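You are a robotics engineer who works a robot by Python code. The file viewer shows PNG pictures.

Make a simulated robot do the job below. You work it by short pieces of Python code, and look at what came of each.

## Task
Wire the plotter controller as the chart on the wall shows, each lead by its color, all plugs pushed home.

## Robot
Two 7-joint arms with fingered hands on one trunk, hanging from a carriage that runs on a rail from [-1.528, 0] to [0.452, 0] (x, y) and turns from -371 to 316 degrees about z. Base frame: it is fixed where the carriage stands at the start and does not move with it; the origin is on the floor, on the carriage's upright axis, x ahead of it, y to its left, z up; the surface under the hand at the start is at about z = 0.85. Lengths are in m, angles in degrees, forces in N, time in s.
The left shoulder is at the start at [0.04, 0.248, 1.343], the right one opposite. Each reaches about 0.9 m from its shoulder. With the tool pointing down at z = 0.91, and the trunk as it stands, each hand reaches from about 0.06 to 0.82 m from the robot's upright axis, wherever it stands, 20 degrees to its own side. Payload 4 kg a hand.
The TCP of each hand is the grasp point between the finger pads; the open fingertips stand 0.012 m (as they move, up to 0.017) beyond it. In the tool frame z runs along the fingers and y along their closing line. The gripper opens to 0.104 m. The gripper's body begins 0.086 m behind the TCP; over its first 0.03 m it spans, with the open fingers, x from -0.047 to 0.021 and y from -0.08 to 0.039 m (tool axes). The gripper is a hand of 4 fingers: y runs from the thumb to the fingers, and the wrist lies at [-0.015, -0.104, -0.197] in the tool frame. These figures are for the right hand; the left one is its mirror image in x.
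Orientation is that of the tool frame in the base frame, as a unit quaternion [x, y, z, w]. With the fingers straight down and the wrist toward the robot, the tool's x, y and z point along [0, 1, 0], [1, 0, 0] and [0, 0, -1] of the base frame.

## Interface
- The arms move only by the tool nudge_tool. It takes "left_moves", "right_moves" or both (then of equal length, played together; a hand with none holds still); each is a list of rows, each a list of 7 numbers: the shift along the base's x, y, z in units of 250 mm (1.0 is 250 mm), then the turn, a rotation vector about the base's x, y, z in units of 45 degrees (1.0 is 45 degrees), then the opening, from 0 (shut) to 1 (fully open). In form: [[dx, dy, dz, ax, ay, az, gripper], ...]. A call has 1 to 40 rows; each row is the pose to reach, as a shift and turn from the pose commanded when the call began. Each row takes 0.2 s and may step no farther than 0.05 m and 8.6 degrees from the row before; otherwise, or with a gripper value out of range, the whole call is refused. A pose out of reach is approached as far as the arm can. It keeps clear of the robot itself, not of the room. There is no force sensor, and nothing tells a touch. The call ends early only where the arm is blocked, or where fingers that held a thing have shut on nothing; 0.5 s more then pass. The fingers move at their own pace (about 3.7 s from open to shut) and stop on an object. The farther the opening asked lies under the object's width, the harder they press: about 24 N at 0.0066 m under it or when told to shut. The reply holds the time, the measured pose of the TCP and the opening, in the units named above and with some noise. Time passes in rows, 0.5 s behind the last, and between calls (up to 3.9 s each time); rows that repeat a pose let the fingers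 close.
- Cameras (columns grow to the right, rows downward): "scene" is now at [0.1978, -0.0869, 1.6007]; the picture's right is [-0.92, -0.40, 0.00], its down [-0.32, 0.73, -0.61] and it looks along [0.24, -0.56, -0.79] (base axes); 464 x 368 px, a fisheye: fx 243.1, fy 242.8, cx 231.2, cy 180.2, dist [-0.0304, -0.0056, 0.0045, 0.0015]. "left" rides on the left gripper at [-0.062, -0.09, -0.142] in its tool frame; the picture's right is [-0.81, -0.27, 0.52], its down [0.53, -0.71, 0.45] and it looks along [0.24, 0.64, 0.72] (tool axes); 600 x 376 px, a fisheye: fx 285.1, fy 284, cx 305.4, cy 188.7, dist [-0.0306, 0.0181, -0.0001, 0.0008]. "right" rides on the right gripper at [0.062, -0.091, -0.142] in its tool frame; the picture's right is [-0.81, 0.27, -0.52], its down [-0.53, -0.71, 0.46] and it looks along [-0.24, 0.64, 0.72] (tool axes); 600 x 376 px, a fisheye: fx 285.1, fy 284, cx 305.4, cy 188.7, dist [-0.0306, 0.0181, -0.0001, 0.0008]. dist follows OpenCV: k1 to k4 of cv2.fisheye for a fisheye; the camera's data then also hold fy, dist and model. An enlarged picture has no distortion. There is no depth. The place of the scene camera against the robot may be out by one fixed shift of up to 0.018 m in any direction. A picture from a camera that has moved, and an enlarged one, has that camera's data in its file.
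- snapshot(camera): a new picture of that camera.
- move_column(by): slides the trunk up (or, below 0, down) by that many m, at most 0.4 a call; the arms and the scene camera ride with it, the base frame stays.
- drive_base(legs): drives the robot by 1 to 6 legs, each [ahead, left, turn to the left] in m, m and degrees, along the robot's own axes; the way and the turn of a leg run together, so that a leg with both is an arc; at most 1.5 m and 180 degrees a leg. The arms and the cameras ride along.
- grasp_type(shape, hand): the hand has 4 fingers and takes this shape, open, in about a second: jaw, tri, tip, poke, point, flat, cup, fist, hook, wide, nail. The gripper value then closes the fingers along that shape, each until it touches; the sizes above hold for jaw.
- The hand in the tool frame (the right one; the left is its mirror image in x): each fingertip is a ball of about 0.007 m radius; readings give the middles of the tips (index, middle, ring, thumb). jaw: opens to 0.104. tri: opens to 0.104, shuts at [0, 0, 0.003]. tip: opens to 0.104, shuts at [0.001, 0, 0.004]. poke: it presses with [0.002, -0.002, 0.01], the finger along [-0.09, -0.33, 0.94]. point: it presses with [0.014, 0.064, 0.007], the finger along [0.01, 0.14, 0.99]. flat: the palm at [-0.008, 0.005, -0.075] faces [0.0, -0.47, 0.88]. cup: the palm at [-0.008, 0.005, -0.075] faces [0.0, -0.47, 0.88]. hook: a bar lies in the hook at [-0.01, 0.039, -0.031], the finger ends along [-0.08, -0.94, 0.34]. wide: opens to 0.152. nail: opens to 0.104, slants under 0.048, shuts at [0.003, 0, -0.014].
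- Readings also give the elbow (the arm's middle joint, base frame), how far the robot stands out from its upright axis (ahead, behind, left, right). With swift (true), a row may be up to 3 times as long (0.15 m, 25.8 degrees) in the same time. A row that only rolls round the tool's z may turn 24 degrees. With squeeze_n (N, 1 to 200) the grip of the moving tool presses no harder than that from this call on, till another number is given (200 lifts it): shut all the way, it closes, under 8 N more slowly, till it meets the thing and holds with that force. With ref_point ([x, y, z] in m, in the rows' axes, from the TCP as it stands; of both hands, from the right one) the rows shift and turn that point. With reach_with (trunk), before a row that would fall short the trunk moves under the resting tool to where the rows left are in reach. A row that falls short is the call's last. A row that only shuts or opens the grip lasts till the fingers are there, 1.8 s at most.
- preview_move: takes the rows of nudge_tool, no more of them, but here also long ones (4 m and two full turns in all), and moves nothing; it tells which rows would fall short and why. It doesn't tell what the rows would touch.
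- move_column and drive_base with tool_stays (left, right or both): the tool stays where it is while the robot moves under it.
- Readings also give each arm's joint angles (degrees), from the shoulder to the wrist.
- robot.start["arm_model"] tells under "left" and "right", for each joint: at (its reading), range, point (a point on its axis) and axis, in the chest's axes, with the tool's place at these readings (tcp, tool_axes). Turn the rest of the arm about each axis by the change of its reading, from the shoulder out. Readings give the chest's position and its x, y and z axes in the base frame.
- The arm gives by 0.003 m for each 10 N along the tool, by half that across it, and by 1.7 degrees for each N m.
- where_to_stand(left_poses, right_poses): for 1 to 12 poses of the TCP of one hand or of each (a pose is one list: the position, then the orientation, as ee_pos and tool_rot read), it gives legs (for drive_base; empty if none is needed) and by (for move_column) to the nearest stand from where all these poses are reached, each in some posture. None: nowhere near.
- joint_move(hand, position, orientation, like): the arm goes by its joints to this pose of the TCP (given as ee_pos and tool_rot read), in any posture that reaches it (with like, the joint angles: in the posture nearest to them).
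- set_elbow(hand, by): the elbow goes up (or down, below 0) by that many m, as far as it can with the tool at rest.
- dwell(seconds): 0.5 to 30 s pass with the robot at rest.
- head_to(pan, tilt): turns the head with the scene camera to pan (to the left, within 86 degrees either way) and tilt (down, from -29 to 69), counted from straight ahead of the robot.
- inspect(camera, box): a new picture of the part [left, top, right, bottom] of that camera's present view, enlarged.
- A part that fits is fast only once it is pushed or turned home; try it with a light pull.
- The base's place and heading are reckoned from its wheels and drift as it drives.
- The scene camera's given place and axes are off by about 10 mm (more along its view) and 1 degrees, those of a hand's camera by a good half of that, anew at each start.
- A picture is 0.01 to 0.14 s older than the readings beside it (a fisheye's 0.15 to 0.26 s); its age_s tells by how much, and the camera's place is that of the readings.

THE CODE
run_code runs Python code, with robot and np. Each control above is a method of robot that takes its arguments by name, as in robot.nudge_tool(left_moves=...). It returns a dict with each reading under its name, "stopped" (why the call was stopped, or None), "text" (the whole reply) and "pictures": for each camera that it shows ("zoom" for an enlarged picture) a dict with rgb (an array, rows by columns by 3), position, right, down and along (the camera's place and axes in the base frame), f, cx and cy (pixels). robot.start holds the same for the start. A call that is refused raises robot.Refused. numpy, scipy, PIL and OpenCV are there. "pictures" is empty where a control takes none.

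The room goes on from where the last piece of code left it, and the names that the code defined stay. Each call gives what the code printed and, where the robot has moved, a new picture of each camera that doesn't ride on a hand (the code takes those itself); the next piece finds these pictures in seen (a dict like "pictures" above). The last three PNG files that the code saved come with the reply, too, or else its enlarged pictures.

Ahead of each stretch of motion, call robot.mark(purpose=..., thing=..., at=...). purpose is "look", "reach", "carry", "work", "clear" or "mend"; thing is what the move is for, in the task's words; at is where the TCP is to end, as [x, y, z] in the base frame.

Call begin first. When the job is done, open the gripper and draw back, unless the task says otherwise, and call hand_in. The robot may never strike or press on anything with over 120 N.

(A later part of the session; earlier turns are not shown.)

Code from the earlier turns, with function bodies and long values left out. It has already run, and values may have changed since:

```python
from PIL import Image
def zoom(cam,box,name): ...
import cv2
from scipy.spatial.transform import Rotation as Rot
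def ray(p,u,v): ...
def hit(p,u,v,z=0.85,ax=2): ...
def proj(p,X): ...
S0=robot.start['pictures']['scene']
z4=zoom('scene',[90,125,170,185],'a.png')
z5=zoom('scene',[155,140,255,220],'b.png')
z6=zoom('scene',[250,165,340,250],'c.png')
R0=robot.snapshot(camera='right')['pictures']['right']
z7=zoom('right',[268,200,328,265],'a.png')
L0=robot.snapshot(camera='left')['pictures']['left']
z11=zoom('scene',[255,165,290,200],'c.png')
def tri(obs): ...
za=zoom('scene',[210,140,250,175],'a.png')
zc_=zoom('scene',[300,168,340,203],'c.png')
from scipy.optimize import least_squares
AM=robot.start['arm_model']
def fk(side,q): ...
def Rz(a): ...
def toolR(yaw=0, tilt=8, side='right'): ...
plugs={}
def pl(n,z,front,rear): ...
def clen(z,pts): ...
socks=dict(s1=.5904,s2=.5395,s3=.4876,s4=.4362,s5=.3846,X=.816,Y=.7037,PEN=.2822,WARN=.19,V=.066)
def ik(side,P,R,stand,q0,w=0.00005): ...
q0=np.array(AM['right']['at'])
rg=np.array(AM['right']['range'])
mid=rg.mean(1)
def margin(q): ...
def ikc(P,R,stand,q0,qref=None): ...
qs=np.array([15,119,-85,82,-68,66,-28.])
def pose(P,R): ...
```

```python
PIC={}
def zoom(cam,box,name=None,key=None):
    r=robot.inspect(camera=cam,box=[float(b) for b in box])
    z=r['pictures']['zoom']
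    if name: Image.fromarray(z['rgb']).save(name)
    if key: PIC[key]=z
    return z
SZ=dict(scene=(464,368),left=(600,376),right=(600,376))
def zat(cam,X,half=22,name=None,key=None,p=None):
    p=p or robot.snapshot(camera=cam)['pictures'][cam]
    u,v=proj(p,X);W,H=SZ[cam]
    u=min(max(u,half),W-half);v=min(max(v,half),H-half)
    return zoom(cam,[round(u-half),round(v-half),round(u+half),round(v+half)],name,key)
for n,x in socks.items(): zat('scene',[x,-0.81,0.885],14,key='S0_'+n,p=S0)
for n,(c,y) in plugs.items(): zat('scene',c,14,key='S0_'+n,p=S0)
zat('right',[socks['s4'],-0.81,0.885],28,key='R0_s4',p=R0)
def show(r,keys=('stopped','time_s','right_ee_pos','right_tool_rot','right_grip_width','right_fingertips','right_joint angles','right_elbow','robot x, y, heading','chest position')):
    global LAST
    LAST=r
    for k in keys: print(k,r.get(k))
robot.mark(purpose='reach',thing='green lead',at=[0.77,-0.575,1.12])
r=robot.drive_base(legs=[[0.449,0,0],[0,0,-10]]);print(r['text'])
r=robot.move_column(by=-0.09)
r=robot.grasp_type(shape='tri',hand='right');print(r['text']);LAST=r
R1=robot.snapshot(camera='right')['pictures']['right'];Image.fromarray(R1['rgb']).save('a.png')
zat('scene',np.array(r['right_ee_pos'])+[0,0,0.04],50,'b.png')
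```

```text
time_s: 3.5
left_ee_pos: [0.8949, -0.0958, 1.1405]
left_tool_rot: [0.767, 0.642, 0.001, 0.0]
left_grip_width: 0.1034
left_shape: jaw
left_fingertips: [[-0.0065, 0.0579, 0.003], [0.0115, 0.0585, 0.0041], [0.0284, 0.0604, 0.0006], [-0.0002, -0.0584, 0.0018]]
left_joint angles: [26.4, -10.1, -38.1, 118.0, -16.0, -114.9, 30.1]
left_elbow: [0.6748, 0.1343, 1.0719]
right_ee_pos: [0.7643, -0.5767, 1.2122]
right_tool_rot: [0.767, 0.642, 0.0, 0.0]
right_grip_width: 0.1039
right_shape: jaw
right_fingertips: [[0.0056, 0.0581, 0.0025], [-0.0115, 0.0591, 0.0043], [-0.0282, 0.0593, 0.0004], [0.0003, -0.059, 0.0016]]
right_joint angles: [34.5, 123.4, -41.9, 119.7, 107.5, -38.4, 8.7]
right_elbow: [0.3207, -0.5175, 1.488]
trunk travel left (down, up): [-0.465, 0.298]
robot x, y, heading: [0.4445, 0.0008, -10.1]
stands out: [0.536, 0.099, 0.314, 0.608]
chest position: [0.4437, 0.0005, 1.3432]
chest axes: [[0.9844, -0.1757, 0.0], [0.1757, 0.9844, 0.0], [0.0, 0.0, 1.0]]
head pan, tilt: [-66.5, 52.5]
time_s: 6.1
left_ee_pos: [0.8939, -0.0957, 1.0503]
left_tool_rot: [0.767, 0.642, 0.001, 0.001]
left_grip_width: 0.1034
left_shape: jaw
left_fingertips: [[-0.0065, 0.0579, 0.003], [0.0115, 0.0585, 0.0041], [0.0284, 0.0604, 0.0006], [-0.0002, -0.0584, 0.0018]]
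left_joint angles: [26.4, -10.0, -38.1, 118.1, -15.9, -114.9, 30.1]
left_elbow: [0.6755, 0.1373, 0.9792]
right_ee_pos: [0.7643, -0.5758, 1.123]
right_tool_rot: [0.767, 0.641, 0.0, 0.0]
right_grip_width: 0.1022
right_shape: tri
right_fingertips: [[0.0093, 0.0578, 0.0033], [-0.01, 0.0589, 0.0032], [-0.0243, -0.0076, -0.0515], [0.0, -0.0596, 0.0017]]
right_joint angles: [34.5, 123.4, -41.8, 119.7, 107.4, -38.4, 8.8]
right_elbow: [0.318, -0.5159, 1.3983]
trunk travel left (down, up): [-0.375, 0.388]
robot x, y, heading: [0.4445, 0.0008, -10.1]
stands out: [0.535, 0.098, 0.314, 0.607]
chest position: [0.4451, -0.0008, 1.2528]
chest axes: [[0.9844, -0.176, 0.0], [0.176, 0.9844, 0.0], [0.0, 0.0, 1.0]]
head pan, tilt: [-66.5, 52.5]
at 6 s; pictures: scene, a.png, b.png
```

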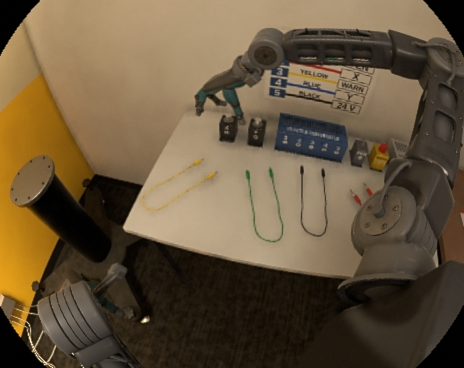

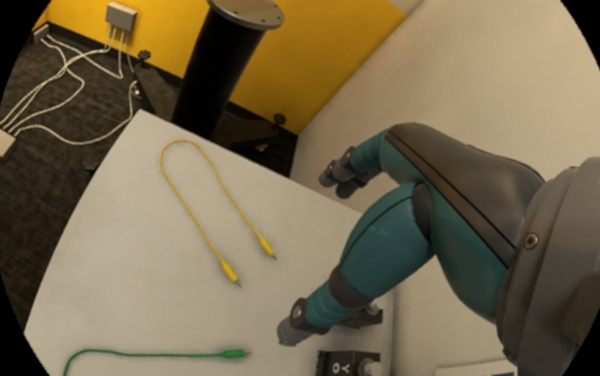

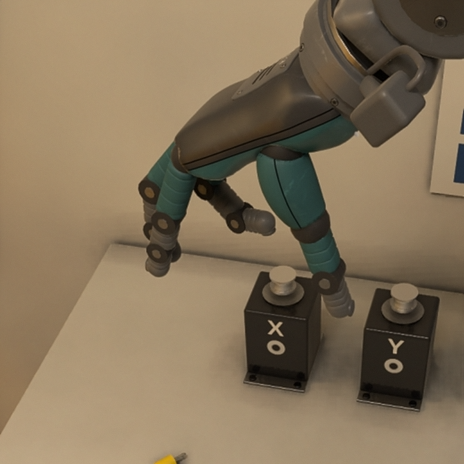

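```python
S1=robot.snapshot(camera='scene')['pictures']['scene']
print({k:v for k,v in S1.items() if k!='rgb'})
for n,x in socks.items():
    if n!='V': zat('scene',[x,-0.81,0.885],14,key='S1_'+n,p=S1)
for n in ['y1','y2','g1','g2','k1','k2']: zat('scene',plugs[n][0],14,key='S1_'+n,p=S1)
for n in ['y1','y2','g1']: zat('right',plugs[n][0],26,key='R1_'+n,p=R1)
zat('right',[socks['Y'],-0.81,0.885],20,key='R1_Y',p=R1)
zoom('scene',[262,40,380,120],'a.png')
def sheet(keys,name,cols=4,size=None):
    ims=[]
    for k in keys:
        im=PIC[k]['rgb'].copy() if isinstance(k,str) else k
        if size: im=cv2.resize(im,(size,size),interpolation=cv2.INTER_AREA)
        if isinstance(k,str): cv2.putText(im,k,(5,18),0,0.55,(255,255,0),1)
        ims.append(im)
    H=max(i.shape[0] for i in ims);W=max(i.shape[1] for i in ims)
    rows=(len(ims)+cols-1)//cols;out=np.zeros((rows*H,cols*W,3),np.uint8)
    for i,im in enumerate(ims): out[i//cols*H:i//cols*H+im.shape[0],i%cols*W:i%cols*W+im.shape[1]]=im
    Image.fromarray(out).save(name)
sheet([k for k in PIC if k.startswith('S1_')],'b.png',5,300)
sheet([k for k in PIC if k.startswith('R1_')],'c.png',2)
for k in PIC: print(k,PIC[k]['f'],PIC[k]['position'])
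```

```text
{'position': array([ 0.6244, -0.1205,  1.5107]), 'right': array([-0.9729, -0.2311,  0.    ]), 'down': array([-0.1834,  0.7722, -0.6084]), 'along': array([ 0.1406, -0.5919, -0.7937]), 'f': 243.1, 'cx': 231.2, 'cy': 180.2, 'fy': 242.8, 'dist': array([-0.0304, -0.0056,  0.0045,  0.0015]), 'model': 'fisheye', 'age_s': 0.224}
S0_s1 1730.9 [ 0.1978 -0.0869  1.6007]
S0_s2 1730.9 [ 0.1978 -0.0869  1.6007]
S0_s3 1730.9 [ 0.1978 -0.0869  1.6007]
S0_s4 1730.9 [ 0.1978 -0.0869  1.6007]
S0_s5 1730.9 [ 0.1978 -0.0869  1.6007]
S0_X 1730.9 [ 0.1978 -0.0869  1.6007]
S0_Y 1730.9 [ 0.1978 -0.0869  1.6007]
S0_PEN 1730.9 [ 0.1978 -0.0869  1.6007]
S0_WARN 1730.9 [ 0.1978 -0.0869  1.6007]
S0_V 1730.9 [ 0.1978 -0.0869  1.6007]
S0_y1 1730.9 [ 0.1978 -0.0869  1.6007]
S0_y2 1730.9 [ 0.1978 -0.0869  1.6007]
S0_g1 1730.9 [ 0.1978 -0.0869  1.6007]
S0_g2 1730.9 [ 0.1978 -0.0869  1.6007]
S0_k1 1730.9 [ 0.1978 -0.0869  1.6007]
S0_k2 1730.9 [ 0.1978 -0.0869  1.6007]
S0_r1 1730.9 [ 0.1978 -0.0869  1.6007]
S0_r2 1730.9 [ 0.1978 -0.0869  1.6007]
S0_b1 1730.9 [ 0.1978 -0.0869  1.6007]
S0_b2 1730.9 [ 0.1978 -0.0869  1.6007]
R0_s4 1970.0 [ 0.3266 -0.4481  1.3557]
S1_s1 1730.9 [ 0.6244 -0.1205  1.5107]
S1_s2 1730.9 [ 0.6244 -0.1205  1.5107]
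S1_s3 1730.9 [ 0.6244 -0.1205  1.5107]
S1_s4 1730.9 [ 0.6244 -0.1205  1.5107]
S1_s5 1730.9 [ 0.6244 -0.1205  1.5107]
S1_X 1730.9 [ 0.6244 -0.1205  1.5107]
S1_Y 1730.9 [ 0.6244 -0.1205  1.5107]
S1_PEN 1730.9 [ 0.6244 -0.1205  1.5107]
S1_WARN 1730.9 [ 0.6244 -0.1205  1.5107]
S1_y1 1730.9 [ 0.6244 -0.1205  1.5107]
S1_y2 1730.9 [ 0.6244 -0.1205  1.5107]
S1_g1 1730.9 [ 0.6244 -0.1205  1.5107]
S1_g2 1730.9 [ 0.6244 -0.1205  1.5107]
S1_k1 1730.9 [ 0.6244 -0.1205  1.5107]
S1_k2 1730.9 [ 0.6244 -0.1205  1.5107]
R1_y1 2238.3 [ 0.6873 -0.4979  1.2654]
R1_y2 2238.3 [ 0.6873 -0.4979  1.2654]
R1_g1 2025.3 [ 0.6873 -0.4979  1.2654]
R1_Y 2238.3 [ 0.6873 -0.4979  1.2654]
at 6 s; pictures: a.png, b.png, c.png
```

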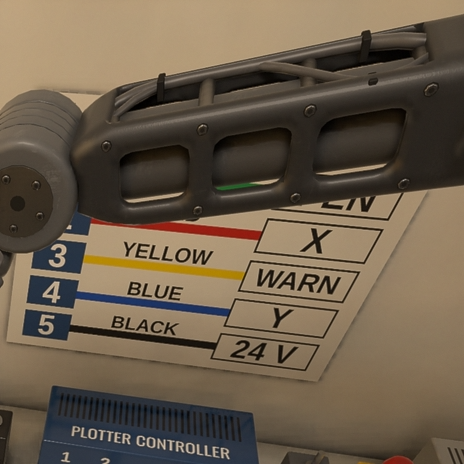

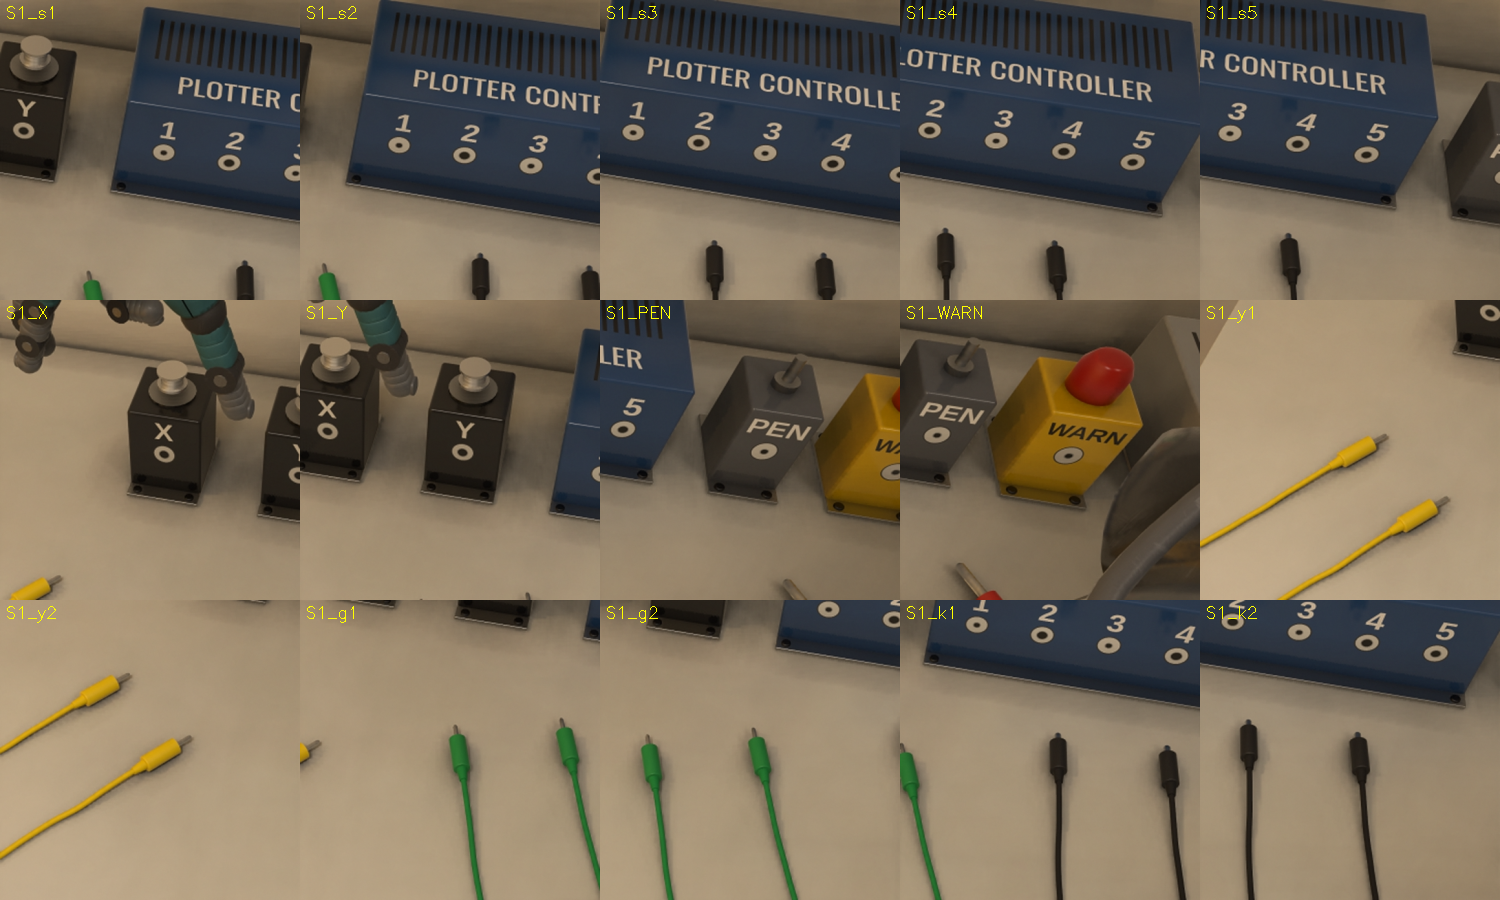

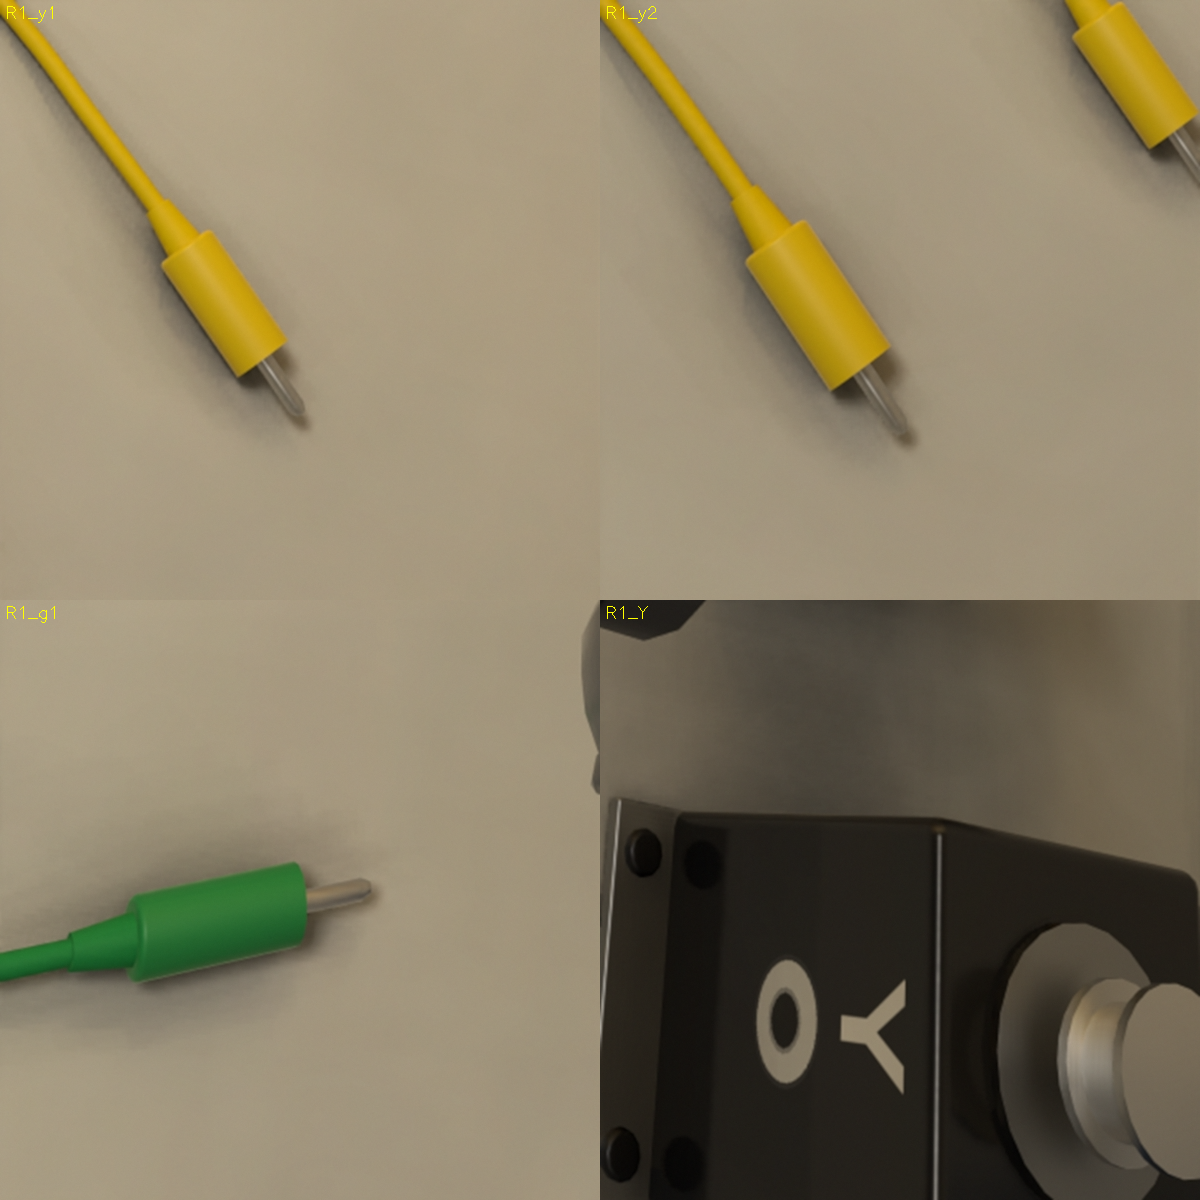

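```python
STAND=(0.4445,-10.1,1.253)
qn=np.array(LAST['right_joint angles'])
for n,(u,v) in dict(g2=(762-600,758-600)).items():
    print(hit(PIC['S1_g2'],u*464/300,v*464/300,0.857))
Pt=np.array([0.61,-0.645,1.0])
for q0_ in ([10,120,-55,110,-100,75,-7],[-10,115,-35,110,-100,75,-7]):
    qt,e,el=ik('right',Pt,toolR(20,6),STAND,np.array(q0_,float));print(qt.round(),e,el)
    for s in np.linspace(0,1,9):
        p,R,_=fk('right',qn+(qt-qn)*s);print(Rz(STAND[1])@p+[STAND[0],0,STAND[2]],Rz(STAND[1])@R[:,2])
```

```text
[ 0.6089 -0.6689  0.857 ]
[  9. 115. -35. 115. -92.  92. -13.] 4.0138725970193344e-05 [ 0.3934 -0.5503  1.3743]
[ 0.7645 -0.5751  1.1233] [-0.     -0.0005 -1.    ]
[ 0.8152 -0.6224  1.1469] [ 0.2403 -0.3832 -0.8919]
[ 0.8597 -0.6188  1.1765] [ 0.5215 -0.5542 -0.6488]
[ 0.8826 -0.5738  1.1827] [ 0.7761 -0.4679 -0.4227]
[ 0.8712 -0.5169  1.1517] [ 0.9185 -0.1979 -0.3423]
[ 0.823  -0.4831  1.0913] [ 0.8873  0.0993 -0.4505]
[ 0.7493 -0.4963  1.0273] [ 0.6806  0.2595 -0.6852]
[ 0.6711 -0.5576  0.99  ] [ 0.3626  0.1879 -0.9128]
[ 0.61  -0.645  1.   ] [ 0.0359 -0.0982 -0.9945]
[ -1. 122. -31. 115. -86.  84. -13.] 1.6153445149030453e-05 [ 0.42   -0.536   1.4107]
[ 0.7645 -0.5751  1.1233] [-0.     -0.0005 -1.    ]
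[ 0.8087 -0.6255  1.1427] [ 0.2049 -0.3894 -0.898 ]
[ 0.8503 -0.6283  1.1676] [ 0.461  -0.5829 -0.6692]
[ 0.875  -0.5908  1.1711] [ 0.7137 -0.5312 -0.4566]
[ 0.8684 -0.5387  1.1406] [ 0.877  -0.2928 -0.3809]
[ 0.8248 -0.5041  1.0836] [ 0.8761 -0.0064 -0.4821]
[ 0.7526 -0.5109  1.024 ] [ 0.691   0.1729 -0.7019]
[ 0.6727 -0.5635  0.9898] [ 0.3748  0.1433 -0.916 ]
[ 0.61  -0.645  1.   ] [ 0.0358 -0.0983 -0.9945]
at 6 s; pictures: none, as the robot has not moved
```

```python
robot.mark(purpose='reach',thing='green lead',at=Pt.tolist())
r=robot.joint_move(hand='right',position=Pt.tolist(),orientation=Rot.from_matrix(toolR(20,6)).as_quat().tolist(),like=[-1,122,-31,115,-86,84,-13]);show(r)
R2=robot.snapshot(camera='right')['pictures']['right'];Image.fromarray(R2['rgb']).save('a.png')
RD={'R0':robot.start,'R2':r}
zat('scene',Pt+[0,0,0.03],45,'b.png')
zoom('scene',[258,20,385,120],'c.png')
print({k:v for k,v in R2.items() if k!='rgb'})
```

```text
stopped None
time_s 11.2
right_ee_pos [0.6092, -0.644, 1.0006]
right_tool_rot [0.819, -0.572, 0.043, 0.028]
right_grip_width 0.1022
right_fingertips [[0.0093, 0.0578, 0.0033], [-0.01, 0.0589, 0.0032], [-0.0248, -0.0073, -0.0545], [0.0, -0.0596, 0.0017]]
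right_joint angles [-0.9, 121.9, -31.8, 114.8, -85.9, 83.9, -13.1]
right_elbow [0.4212, -0.5344, 1.4113]
robot x, y, heading [0.4445, 0.0008, -10.1]
chest position [0.4451, -0.0008, 1.2528]
{'position': array([ 0.7129, -0.6586,  1.1491]), 'right': array([-0.5535,  0.7139,  0.4289]), 'down': array([ 0.5066,  0.6973, -0.507 ]), 'along': array([-0.661 , -0.0633, -0.7476]), 'f': 285.1, 'cx': 305.4, 'cy': 188.7, 'fy': 284.0, 'dist': array([-0.0306,  0.0181, -0.0001,  0.0008]), 'model': 'fisheye', 'age_s': 0.169}
at 11 s; pictures: scene, a.png, b.png, c.png
```

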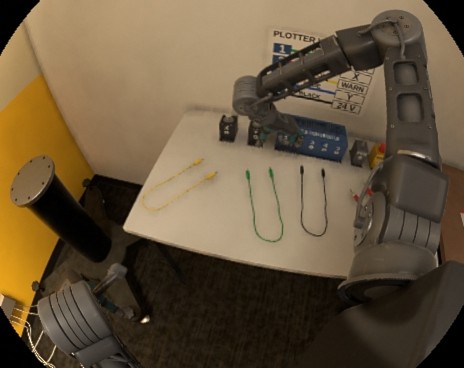

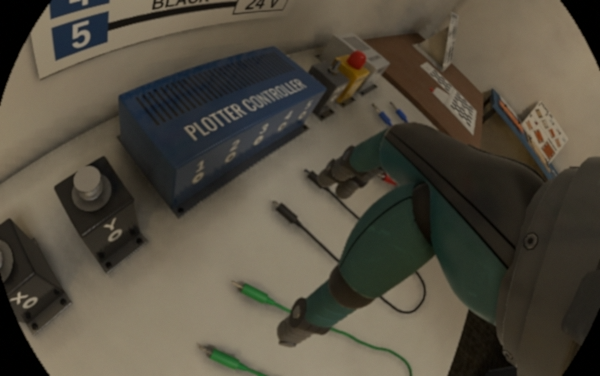

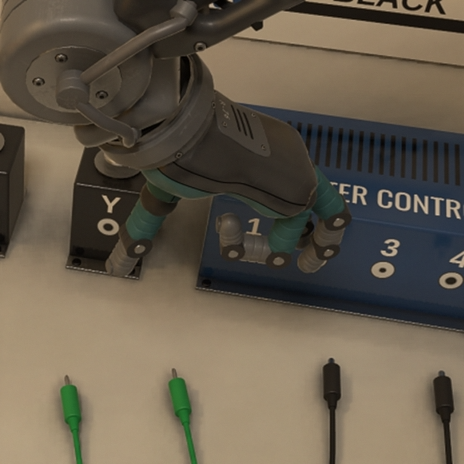

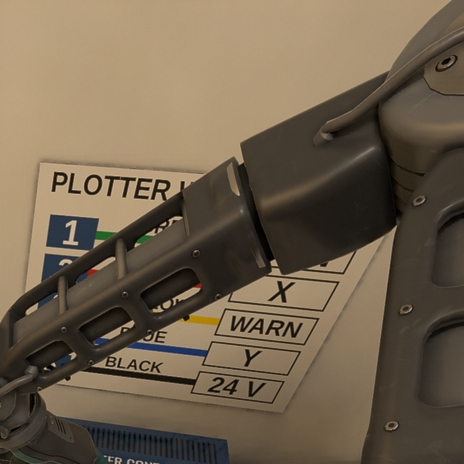

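```python
for n in ['s1','s2','s3','s4','s5','Y','X']: zat('right',[socks[n]-0.008,-0.807,0.885],25,key='R2_'+n,p=R2)
for n in ['g1','g2','k1','k2']: zat('right',plugs[n][0]+[-0.008,0,0],32,key='R2_'+n,p=R2)
sheet([k for k in PIC if k.startswith('R2_')],'a.png',4,400)
```

```text
at 11 s; pictures: a.png
```

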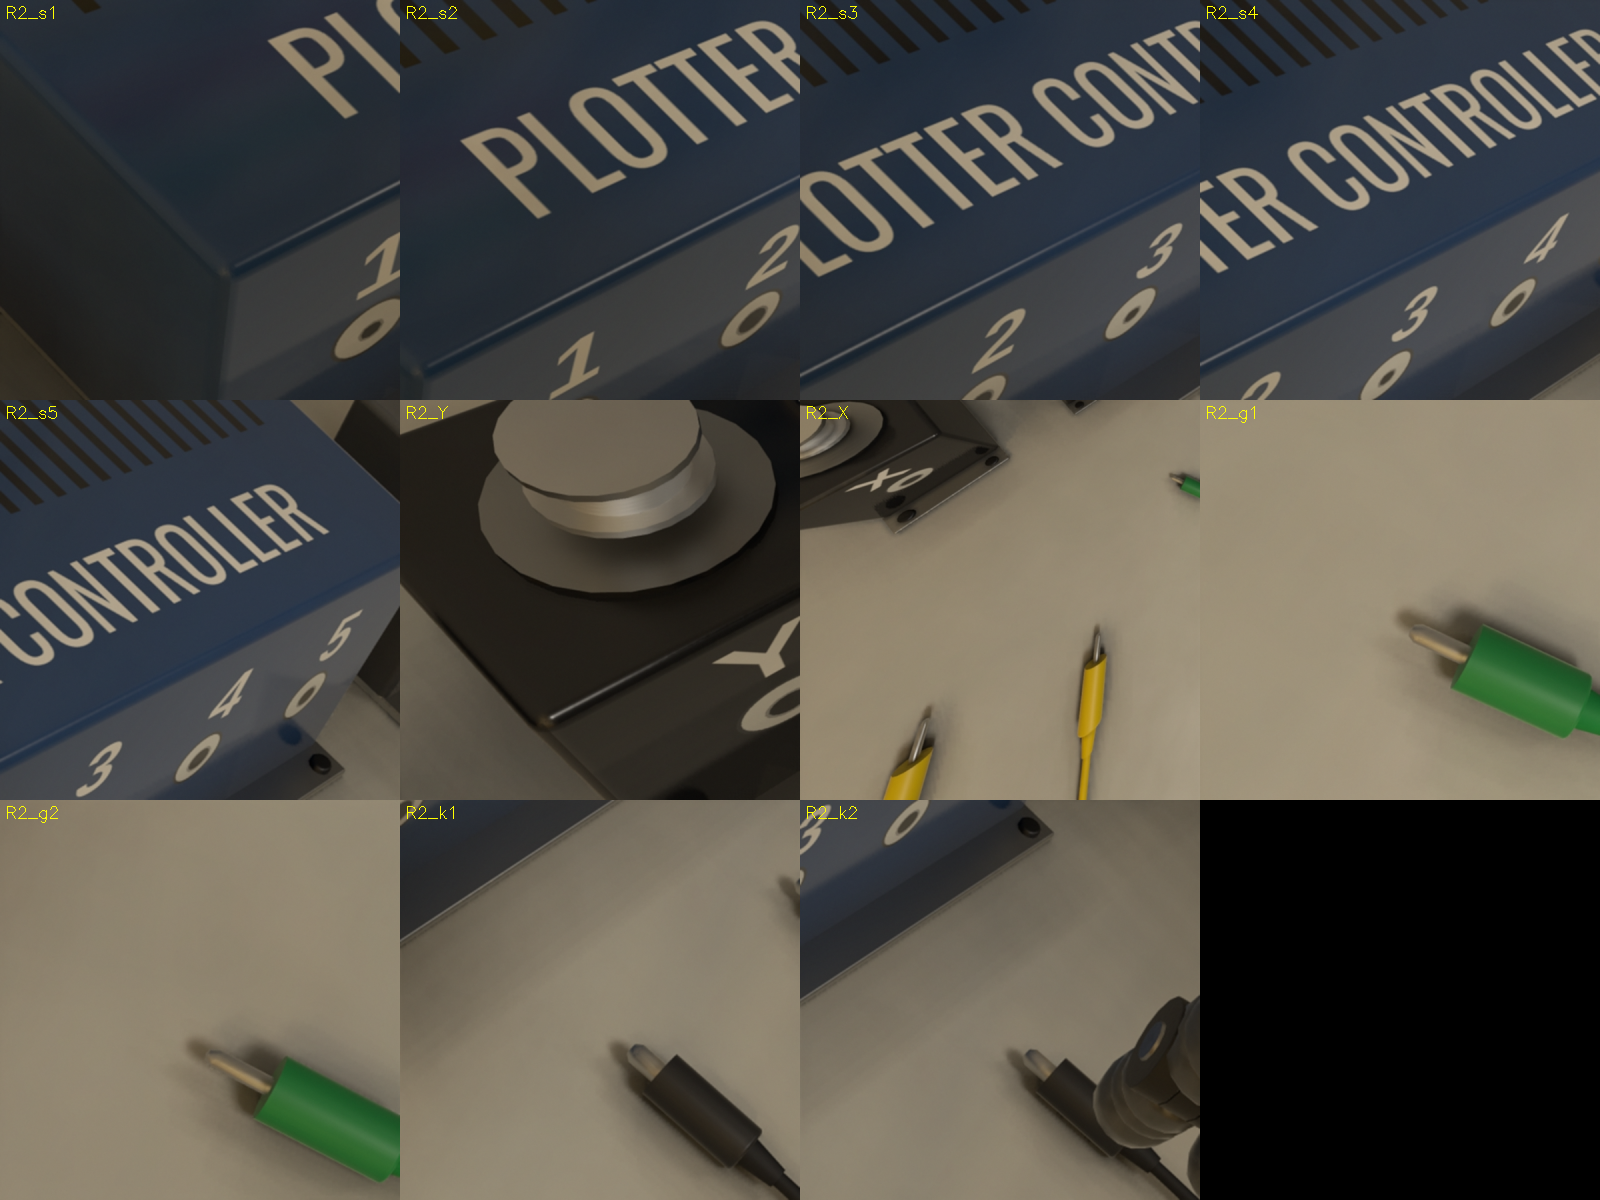

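```python
def zpx(cam,u,v,half,key=None,name=None):
    W,H=SZ[cam];u=min(max(u,half),W-half);v=min(max(v,half),H-half)
    return zoom(cam,[round(u-half),round(v-half),round(u+half),round(v+half)],name,key)
for n,(u,v) in dict(s1=(198,177),s2=(231,157),s3=(258,140),s4=(280,126),s5=(298,114),Y=(115,236),X=(30,302),g1=(222,356),g2=(252,292),k1=(286,212)).items():
    zpx('right',u,v,26 if n[0] in 'gk' else 18,key='R2_'+n)
from scipy.ndimage import map_coordinates,gaussian_filter
def rings(p,minr=8):
    g=cv2.GaussianBlur(p['rgb'].astype(np.float32).min(2),(0,0),0.8)
    out=[]
    for th in range(60,170,8):
        cs,h=cv2.findContours((g>th).astype(np.uint8),cv2.RETR_CCOMP,cv2.CHAIN_APPROX_NONE)
        for i,c in enumerate(cs):
            if h[0][i][3]!=-1 or h[0][i][2]==-1 or len(c)<40: continue
            (cx,cy),(a,b),an=cv2.fitEllipse(c)
            if max(a,b)<2*minr or min(a,b)<6: continue
            q=(c[:,0]-[cx,cy])@np.array([[np.cos(np.radians(an)),-np.sin(np.radians(an))],[np.sin(np.radians(an)),np.cos(np.radians(an))]])
            e=np.std(np.hypot(q[:,0]/a*2,q[:,1]/b*2))
            if e<0.045: out.append((cx,cy,a,b,an,e))
    res=[]
    for o in out:
        for r_ in res:
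            if np.hypot(r_[0][0]-o[0],r_[0][1]-o[1])<5: r_.append(o);break
        else: res.append([o])
    return [np.median(np.array(r_),0) for r_ in res if len(r_)>=2]
for k in PIC:
    if k.split('_')[1] in socks:
        print(k,[(round(r_[0],1),round(r_[1],1),round(r_[2]),round(r_[3])) for r_ in rings(PIC[k])])
sheet(['R2_g1','R2_g2','R2_k1','R2_s1'],'a.png',2)
sheet(['S0_g1','S0_g2','S0_k1','S1_g1','S1_g2','S1_k1'],'b.png',3)
```

```text
S0_s1 [(np.float64(387.6), np.float64(279.0), 18, 26), (np.float64(309.6), np.float64(256.1), 18, 27), (np.float64(233.7), np.float64(233.8), 17, 26), (np.float64(72.8), np.float64(186.6), 16, 27)]
S0_s2 [(np.float64(394.1), np.float64(279.0), 19, 27), (np.float64(314.4), np.float64(255.6), 18, 27), (np.float64(236.5), np.float64(232.6), 18, 27), (np.float64(160.5), np.float64(210.4), 17, 26)]
S0_s3 [(np.float64(395.5), np.float64(280.5), 19, 27), (np.float64(313.8), np.float64(256.5), 19, 27), (np.float64(234.1), np.float64(233.1), 18, 27), (np.float64(156.1), np.float64(210.2), 18, 27), (np.float64(80.1), np.float64(187.9), 17, 26)]
S0_s4 [(np.float64(315.6), np.float64(259.0), 19, 27), (np.float64(233.9), np.float64(235.0), 18, 26), (np.float64(154.2), np.float64(211.5), 18, 27), (np.float64(76.2), np.float64(188.6), 18, 27)]
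S0_s5 [(np.float64(398.3), np.float64(280.6), 20, 28), (np.float64(228.7), np.float64(230.8), 19, 27), (np.float64(146.8), np.float64(206.8), 18, 27), (np.float64(67.1), np.float64(183.3), 18, 27)]
S0_X [(np.float64(390.9), np.float64(279.4), 16, 27), (np.float64(238.0), np.float64(234.5), 15, 27)]
S0_Y [(np.float64(397.3), np.float64(282.6), 17, 26), (np.float64(236.4), np.float64(235.4), 16, 27), (np.float64(83.5), np.float64(190.5), 15, 27)]
S0_PEN [(np.float64(389.0), np.float64(279.5), 20, 30), (np.float64(228.5), np.float64(232.3), 20, 28), (np.float64(58.8), np.float64(182.4), 19, 27)]
S0_WARN [(np.float64(227.8), np.float64(230.6), 20, 30), (np.float64(67.3), np.float64(183.5), 20, 28)]
S0_V [(np.float64(232.1), np.float64(233.0), 20, 32)]
R0_s4 [(np.float64(174.3), np.float64(517.4), 40, 84), (np.float64(216.4), np.float64(274.7), 38, 73), (np.float64(253.4), np.float64(62.2), 35, 66)]
S1_s1 [(np.float64(354.0), np.float64(251.1), 23, 33), (np.float64(252.8), np.float64(235.2), 23, 31), (np.float64(36.3), np.float64(201.3), 23, 31)]
S1_s2 [(np.float64(357.0), np.float64(255.7), 23, 34), (np.float64(254.0), np.float64(239.6), 23, 33), (np.float64(152.8), np.float64(223.7), 23, 31)]
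S1_s3 [(np.float64(359.7), np.float64(252.5), 23, 35), (np.float64(255.1), np.float64(236.1), 23, 34), (np.float64(152.1), np.float64(220.0), 23, 33), (np.float64(50.9), np.float64(204.2), 23, 32), (np.float64(390.9), np.float64(147.0), 26, 31), (np.float64(286.0), np.float64(131.7), 25, 30)]
S1_s4 [(np.float64(359.5), np.float64(250.1), 23, 36), (np.float64(253.0), np.float64(233.4), 23, 35), (np.float64(148.4), np.float64(217.0), 23, 34), (np.float64(45.4), np.float64(200.9), 23, 33)]
S1_s5 [(np.float64(257.1), np.float64(238.6), 23, 36), (np.float64(150.6), np.float64(222.0), 23, 35), (np.float64(46.0), np.float64(205.6), 23, 34), (np.float64(181.9), np.float64(116.2), 26, 31)]
S1_X [(np.float64(253.6), np.float64(238.0), 22, 31)]
S1_Y [(np.float64(251.1), np.float64(234.8), 23, 31), (np.float64(42.2), np.float64(202.2), 22, 31)]
S1_PEN [(np.float64(253.5), np.float64(233.5), 23, 39), (np.float64(35.1), np.float64(199.3), 23, 36)]
S1_WARN [(np.float64(260.3), np.float64(240.0), 21, 42), (np.float64(56.9), np.float64(208.2), 23, 39)]
R1_Y [(np.float64(186.3), np.float64(421.1), 58, 121)]
R2_s1 [(np.float64(306.7), np.float64(308.8), 43, 125)]
R2_s2 [(np.float64(300.5), np.float64(304.7), 37, 112), (np.float64(531.1), np.float64(170.8), 30, 99)]
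R2_s3 [(np.float64(77.7), np.float64(439.7), 37, 111), (np.float64(308.2), np.float64(305.9), 30, 100), (np.float64(499.4), np.float64(194.7), 25, 91)]
R2_s4 [(np.float64(130.7), np.float64(418.7), 30, 99), (np.float64(321.9), np.float64(307.7), 25, 91), (np.float64(483.5), np.float64(213.6), 21, 85)]
R2_s5 [(np.float64(176.0), np.float64(407.6), 25, 91), (np.float64(337.2), np.float64(314.0), 21, 84)]
R2_Y [(np.float64(316.9), np.float64(283.8), 66, 215)]
R2_X [(np.float64(184.2), np.float64(61.4), 16, 85)]
at 11 s; pictures: a.png, b.png
```

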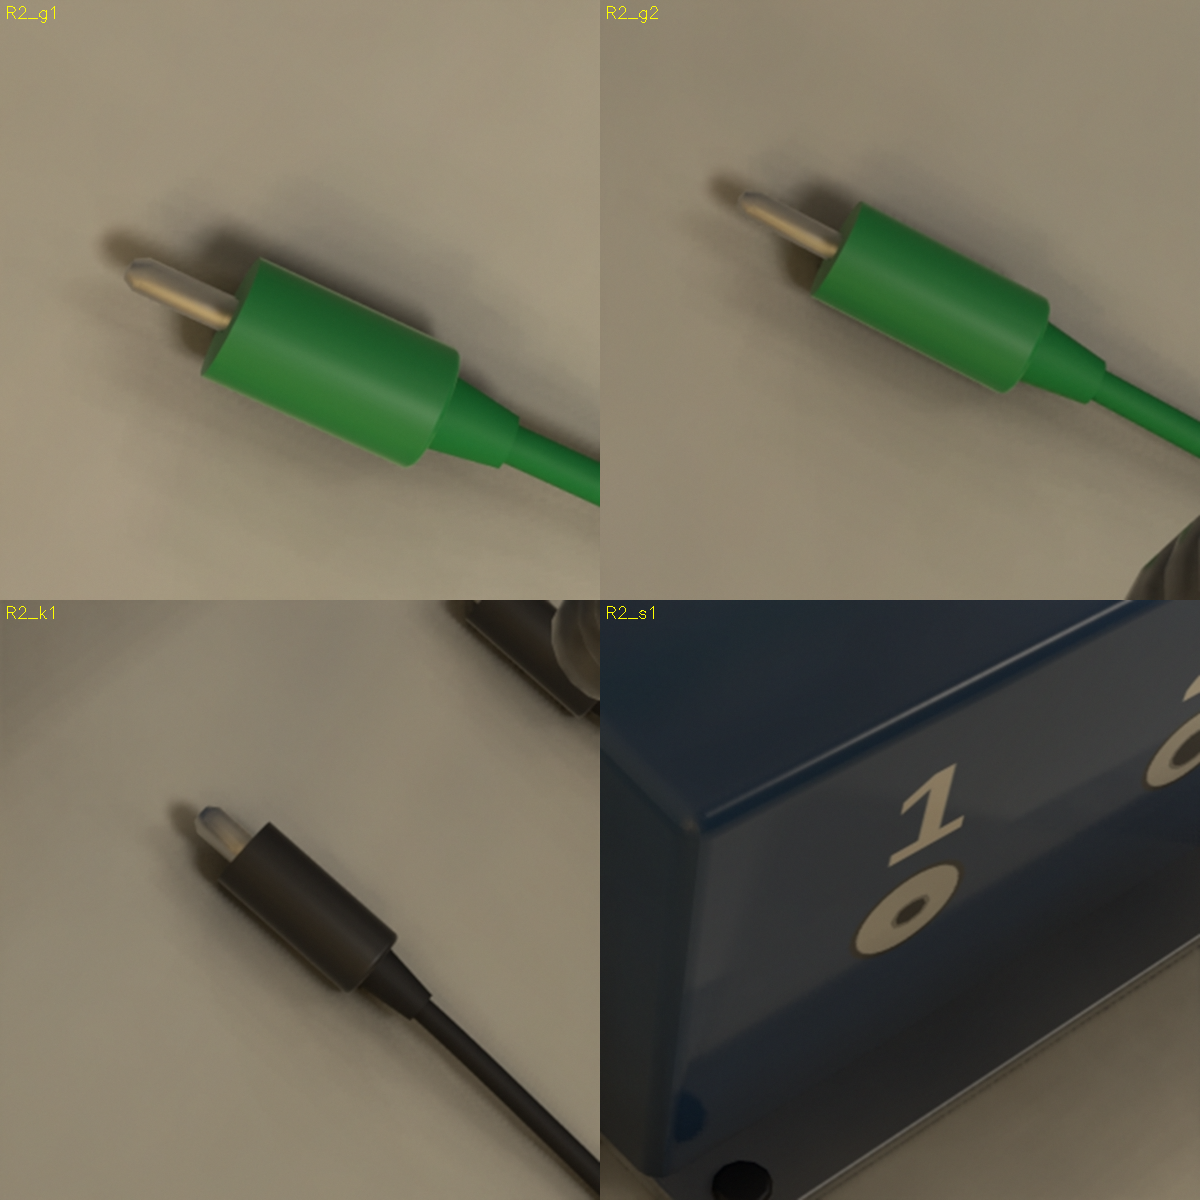

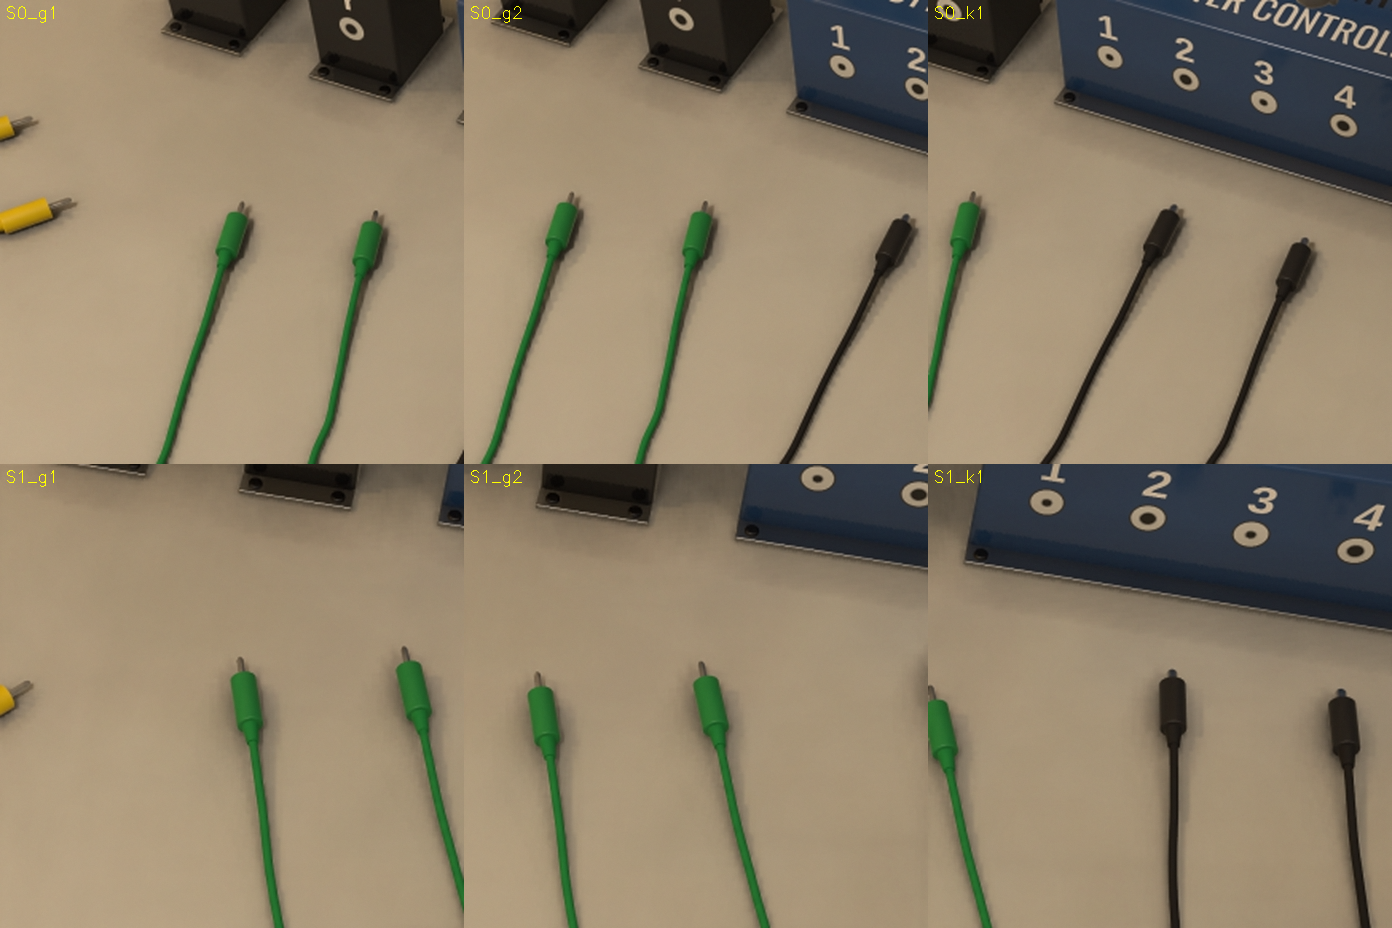

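```python
VIEW={};OBS=[]
def addview(vid,cam,p,stand):
    R=np.array([p['right'],p['down'],p['along']]).T;U,_,Vt=np.linalg.svd(R)
    VIEW[vid]=dict(cam=cam,pos=np.array(p['position']),R=U@Vt,stand=stand)
def nrm(p,u,v):
    if p.get('model')=='fisheye':
        K=np.array([[p['f'],0,p['cx']],[0,p['fy'],p['cy']],[0,0,1]])
        return cv2.fisheye.undistortPoints(np.array([[[u,v]]],float),K,np.array(p['dist']))[0,0]
    return np.array([(u-p['cx'])/p['f'],(v-p['cy'])/p['f']])
def addobs(vid,lm,p,u,v,spx=1.0):
    if isinstance(p,str): p=PIC[p]
    d=np.r_[nrm(p,u,v),1];OBS[:]=[o for o in OBS if not(o[0]==vid and o[1]==lm)]
    OBS.append((vid,lm,d/np.linalg.norm(d),spx/min(p['f'],2000)))
addview('S0','scene',S0,0);addview('R0','right',R0,0);addview('S1','scene',S1,1);addview('R1','right',R1,1);addview('R2','right',R2,1)
for k in list(PIC):
    v,n=k.split('_')
    if n in socks and v in('S0','S1','R2','R1'):
        rs=rings(PIC[k]);c=PIC[k]['rgb'].shape[0]/2
        r_=min(rs,key=lambda r_:np.hypot(r_[0]-c,r_[1]-c));addobs(v,n,k,r_[0],r_[1],0.7)
addobs('R0','s5','R0_s4',174.3,517.4);addobs('R0','s4','R0_s4',216.4,274.7);addobs('R0','s3','R0_s4',253.4,62.2)
# pin tip (centre of the rounded end)
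addobs('R2','g1t','R2_g1',141,275,3);addobs('R2','g2t','R2_g2',153,205,3);addobs('R2','k1t','R2_k1',214,226,3)
addobs('S0','g1t','S0_g1',241.5,204.5,1.5);addobs('S0','g2t','S0_g2',705.5-464,204,1.5);addobs('S0','k1t','S0_k1',1174-928,209,1.5)
addobs('S1','g1t','S1_g1',240,660-464,1.5);addobs('S1','g2t','S1_g2',702-464,665-464,1.5);addobs('S1','k1t','S1_k1',1172-928,674.5-464,1.5)
addobs('R1','g1t','R1_g1',361,289,2);addobs('R0','g1t',z7,399,186,2);addobs('R0','g2t',z7,398,449,2)
addobs('R1','y1t','R1_y1',296,409,2);addobs('R1','y2t','R1_y2',298,425,2)
addobs('S1','y2t','S1_g1',28,686-464,2);addobs('S0','y2t','S0_g1',67,201,2)
LM={n:np.array([x,-0.80,0.885]) for n,x in socks.items()}
for n in ['g1','g2','k1','y1','y2']: LM[n+'t']=plugs[n][0].copy()
CAL={'scene':np.zeros(7),'right':np.zeros(7)};VN={};SO={};MISC=np.array([0.85,0.885,-0.8,0.0]);TABLE_LM={'g1t':.0072,'g2t':.0072,'k1t':.0072,'y1t':.0072,'y2t':.0072}
SIGV=np.r_[[np.radians(0.08)]*3,[0.0006]*3];EXTRA=[]
def campose(v,cal=None,vn=None,so=None):
    cal=CAL[v['cam']] if cal is None else cal
    R=v['R']@Rot.from_rotvec(cal[:3]).as_matrix();t=v['pos']+v['R']@cal[3:6]
    if vn is not None: R=Rot.from_rotvec(vn[:3]).as_matrix()@R;t=t+vn[3:]
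    if so is not None:
        Q=Rz(np.degrees(so[2]));c=np.array([0.445,0,0]);R=Q@R;t=Q@(t-c)+c+[so[0],so[1],0]
    return t,R
def BA(verbose=True):
    global MISC,COV
    lms=sorted({o[1] for o in OBS});vs=sorted({o[0] for o in OBS});st=sorted({VIEW[v]['stand'] for v in vs}-{1});cams=list(CAL)
    x0=np.concatenate([CAL[c] for c in cams]+[VN.get(v,np.zeros(6)) for v in vs]+[SO.get(s,np.zeros(3)) for s in st]+[LM[l] for l in lms]+[MISC])
    byv={v:[o for o in OBS if o[0]==v] for v in vs}
    D={v:(np.array([o[2] for o in byv[v]]),np.array([o[3] for o in byv[v]])[:,None]) for v in vs}
    def un(x):
        i=0;out=[]
        for keys,n in((cams,7),(vs,6),(st,3),(lms,3)):
            out.append({k:x[i+j*n:i+j*n+n] for j,k in enumerate(keys)});i+=n*len(keys)
        return out+[x[i:]]
    def f(x,det=False):
        cal,vn,so,lm,m=un(x);res=[];dd={}
        for v in vs:
            V=VIEW[v];c=cal[V['cam']];t,R=campose(V,c,vn[v],so.get(V['stand']))
            P=(np.array([lm[o[1]] for o in byv[v]])-t)@R;P[:,:2]*=1+c[6];P/=np.linalg.norm(P,axis=1)[:,None]
            e=(P-D[v][0])/D[v][1];res.append(e.ravel());dd[v]=np.linalg.norm(e,axis=1)
            res.append(vn[v]/SIGV)
        if det: return dd
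        res.append(cal['scene']/np.r_[[0.015]*3,0.013,0.013,0.018,0.004]);res.append(cal['right']/np.r_[[0.009]*3,0.005,0.005,0.008,0.004])
        for s in st: res.append(so[s]/[0.006,0.004,0.006])
        res.append([(m[0]-0.85)/0.005])
        for l in lms:
            if l in socks: res.append([(lm[l][2]-m[1])/0.0003,(lm[l][1]-m[2]-m[3]*(lm[l][0]-0.48))/(0.0001 if l[0]=='s' else 0.001)])
            if l in TABLE_LM: res.append([(lm[l][2]-m[0]-TABLE_LM[l])/0.0005])
        for g in EXTRA: res.append(g(cal,vn,so,lm,m))
        return np.concatenate(res)
    s=least_squares(f,x0,x_scale=0.001,method='lm')
    cal,vn,so,lm,MISC=un(s.x);CAL.update(cal);VN.update(vn);SO.update(so);LM.update(lm)
    sd=un(np.sqrt(np.diag(np.linalg.inv(s.jac.T@s.jac))))
    if verbose:
        print('chi2',2*s.cost,'n',len(s.fun),len(x0))
        for c in cams: print(c,np.degrees(cal[c][:3]),cal[c][3:],'sd',np.degrees(sd[0][c][:3]),sd[0][c][3:])
        print('stands',so);print('table,sockz,y,slope',MISC,sd[4])
        if verbose>1:
            for l in lms: print(l,lm[l],sd[3][l])
            for v,e in f(s.x,True).items(): print(v,e.round(1),np.degrees(vn[v][:3]).round(2),(vn[v][3:]*1000).round(1))
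BA(2)
print(robot.snapshot(camera='right')['text'])
```

```text
chi2 8.831608834692437 n 211 96
scene [-0.3405 -0.3523  0.2652] [-0.0029  0.0118  0.0039  0.0001] sd [0.3435 0.2523 0.3113] [0.0037 0.0058 0.0066 0.0039]
right [ 0.1593 -0.0252 -0.0733] [-0.0061 -0.0035 -0.0044 -0.0013] sd [0.2303 0.2573 0.3285] [0.0023 0.0027 0.0033 0.0035]
stands {0: array([ 0.0009,  0.0007, -0.0013])}
table,sockz,y,slope [ 0.8512  0.8917 -0.7745 -0.0016] [0.0039 0.0039 0.0021 0.0066]
PEN [ 0.284  -0.7741  0.8917] [0.0031 0.003  0.0039]
V [ 0.0743 -0.7737  0.8917] [0.0044 0.0042 0.0039]
WARN [ 0.1941 -0.7739  0.8917] [0.0036 0.0035 0.0039]
X [ 0.8031 -0.7751  0.8917] [0.0016 0.002  0.0039]
Y [ 0.6933 -0.7748  0.8917] [0.0013 0.0017 0.0039]
g1t [ 0.6993 -0.6444  0.8584] [0.0008 0.0009 0.004 ]
g2t [ 0.6233 -0.6687  0.8584] [0.001  0.0011 0.0039]
k1t [ 0.5104 -0.7038  0.8583] [0.0016 0.0017 0.0039]
s1 [ 0.5835 -0.7746  0.8917] [0.0015 0.0018 0.0039]
s2 [ 0.5335 -0.7745  0.8918] [0.0017 0.0019 0.0039]
s3 [ 0.4836 -0.7745  0.8918] [0.0019 0.0021 0.0039]
s4 [ 0.4337 -0.7744  0.8917] [0.0022 0.0023 0.0039]
s5 [ 0.3837 -0.7743  0.8917] [0.0025 0.0025 0.0039]
y1t [ 0.8575 -0.6564  0.8584] [0.0015 0.0016 0.004 ]
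y2t [ 0.7952 -0.6069  0.8583] [0.0011 0.0011 0.004 ]
R0 [0.2 0.  0.1 0.2 0.2] [ 0.    0.02 -0.03] [-0.2 -0.  -0.1]
R1 [0.1 0.1 0.  0.4] [-0.   -0.02  0.02] [0.2 0.  0.1]
R2 [0.1 0.1 0.1 0.1 0.1 0.  0.2 0.2 0.2 0.6] [-0.    0.01  0.01] [ 0.  -0.1 -0. ]
S0 [0.1 0.1 0.  0.1 0.1 0.2 0.1 0.  0.1 0.  0.3 0.2 0.5 0.9] [ 0.01 -0.03  0.04] [ 0.2  0.  -0. ]
S1 [0.1 0.2 0.  0.1 0.  0.1 0.2 0.1 0.1 0.4 0.4 0.4 0.6] [ 0.    0.03 -0.04] [-0.2  0.  -0. ]
taken
at 11 s; pictures: none, as the robot has not moved
```

```python
def cpic(p,vid):
    "picture with corrected camera pose"
    V=VIEW[vid];t,R=campose(V,None,VN.get(vid),SO.get(V['stand']));q=dict(p);k=1+CAL[V['cam']][6]
    q.update(position=t,right=R[:,0],down=R[:,1],along=R[:,2],f=p['f']*k)
    if 'fy' in p:q['fy']=p['fy']*k
    return q
def tcp(r): return np.array(r['right_ee_pos']),Rot.from_quat(r['right_tool_rot']).as_matrix()
def drawball(im,q,X,rad,col=(0,255,255)):
    X=np.array(X);d=X-q['position'];L=np.linalg.norm(d);d/=L;a=np.cross(d,[0.3,0.2,1]);a/=np.linalg.norm(a);b=np.cross(d,a)
    P=np.array([proj(q,X+rad*(np.cos(t)*a+np.sin(t)*b)) for t in np.linspace(0,2*np.pi,40)])
    cv2.polylines(im,[np.round(P*8).astype(np.int32)],True,col,1,cv2.LINE_AA,3)
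zpx('right',290,334,28,key='R2_th');zpx('right',332,180,28,key='R2_ix')
S2=robot.snapshot(camera='scene')['pictures']['scene'];addview('S2','scene',S2,1)
zpx('scene',275,138,24,key='S2_hand')
P,R=tcp(RD['R2']);ims=[]
for k,v in(('R2_th','R2'),('R2_ix','R2'),('S2_hand','S2')):
    im=PIC[k]['rgb'].copy();im=np.clip(im*1.5,0,255).astype(np.uint8)
    for ft in RD['R2']['right_fingertips']: drawball(im,cpic(PIC[k],v),P+R@ft,0.007)
    ims.append(im)
sheet(ims,'a.png',3)
print(S2['position'],S1['position'],S2['along'],S1['along'])
for v,r_ in RD.items():
    P,R=tcp(r_);print(v,R.T@(VIEW[v]['pos']-P),(R.T@VIEW[v]['R']).T.ravel())
p,R,_=fk('right',RD['R2']['right_joint angles']);print(Rz(-10.13)@p+RD['R2']['chest position'])
```

```text
[ 0.6244 -0.1206  1.5107] [ 0.6244 -0.1205  1.5107] [ 0.1405 -0.5919 -0.7936] [ 0.1406 -0.5919 -0.7937]
R0 [ 0.0621 -0.0886 -0.1427] [-0.8107  0.2755 -0.5166 -0.5328 -0.713   0.4559 -0.2428  0.6448  0.7248]
R2 [ 0.0643 -0.0928 -0.1424] [-0.8123  0.2723 -0.5157 -0.5298 -0.7141  0.4575 -0.2437  0.6449  0.7244]
[ 0.6091 -0.6455  0.999 ]
at 11 s; pictures: a.png
```

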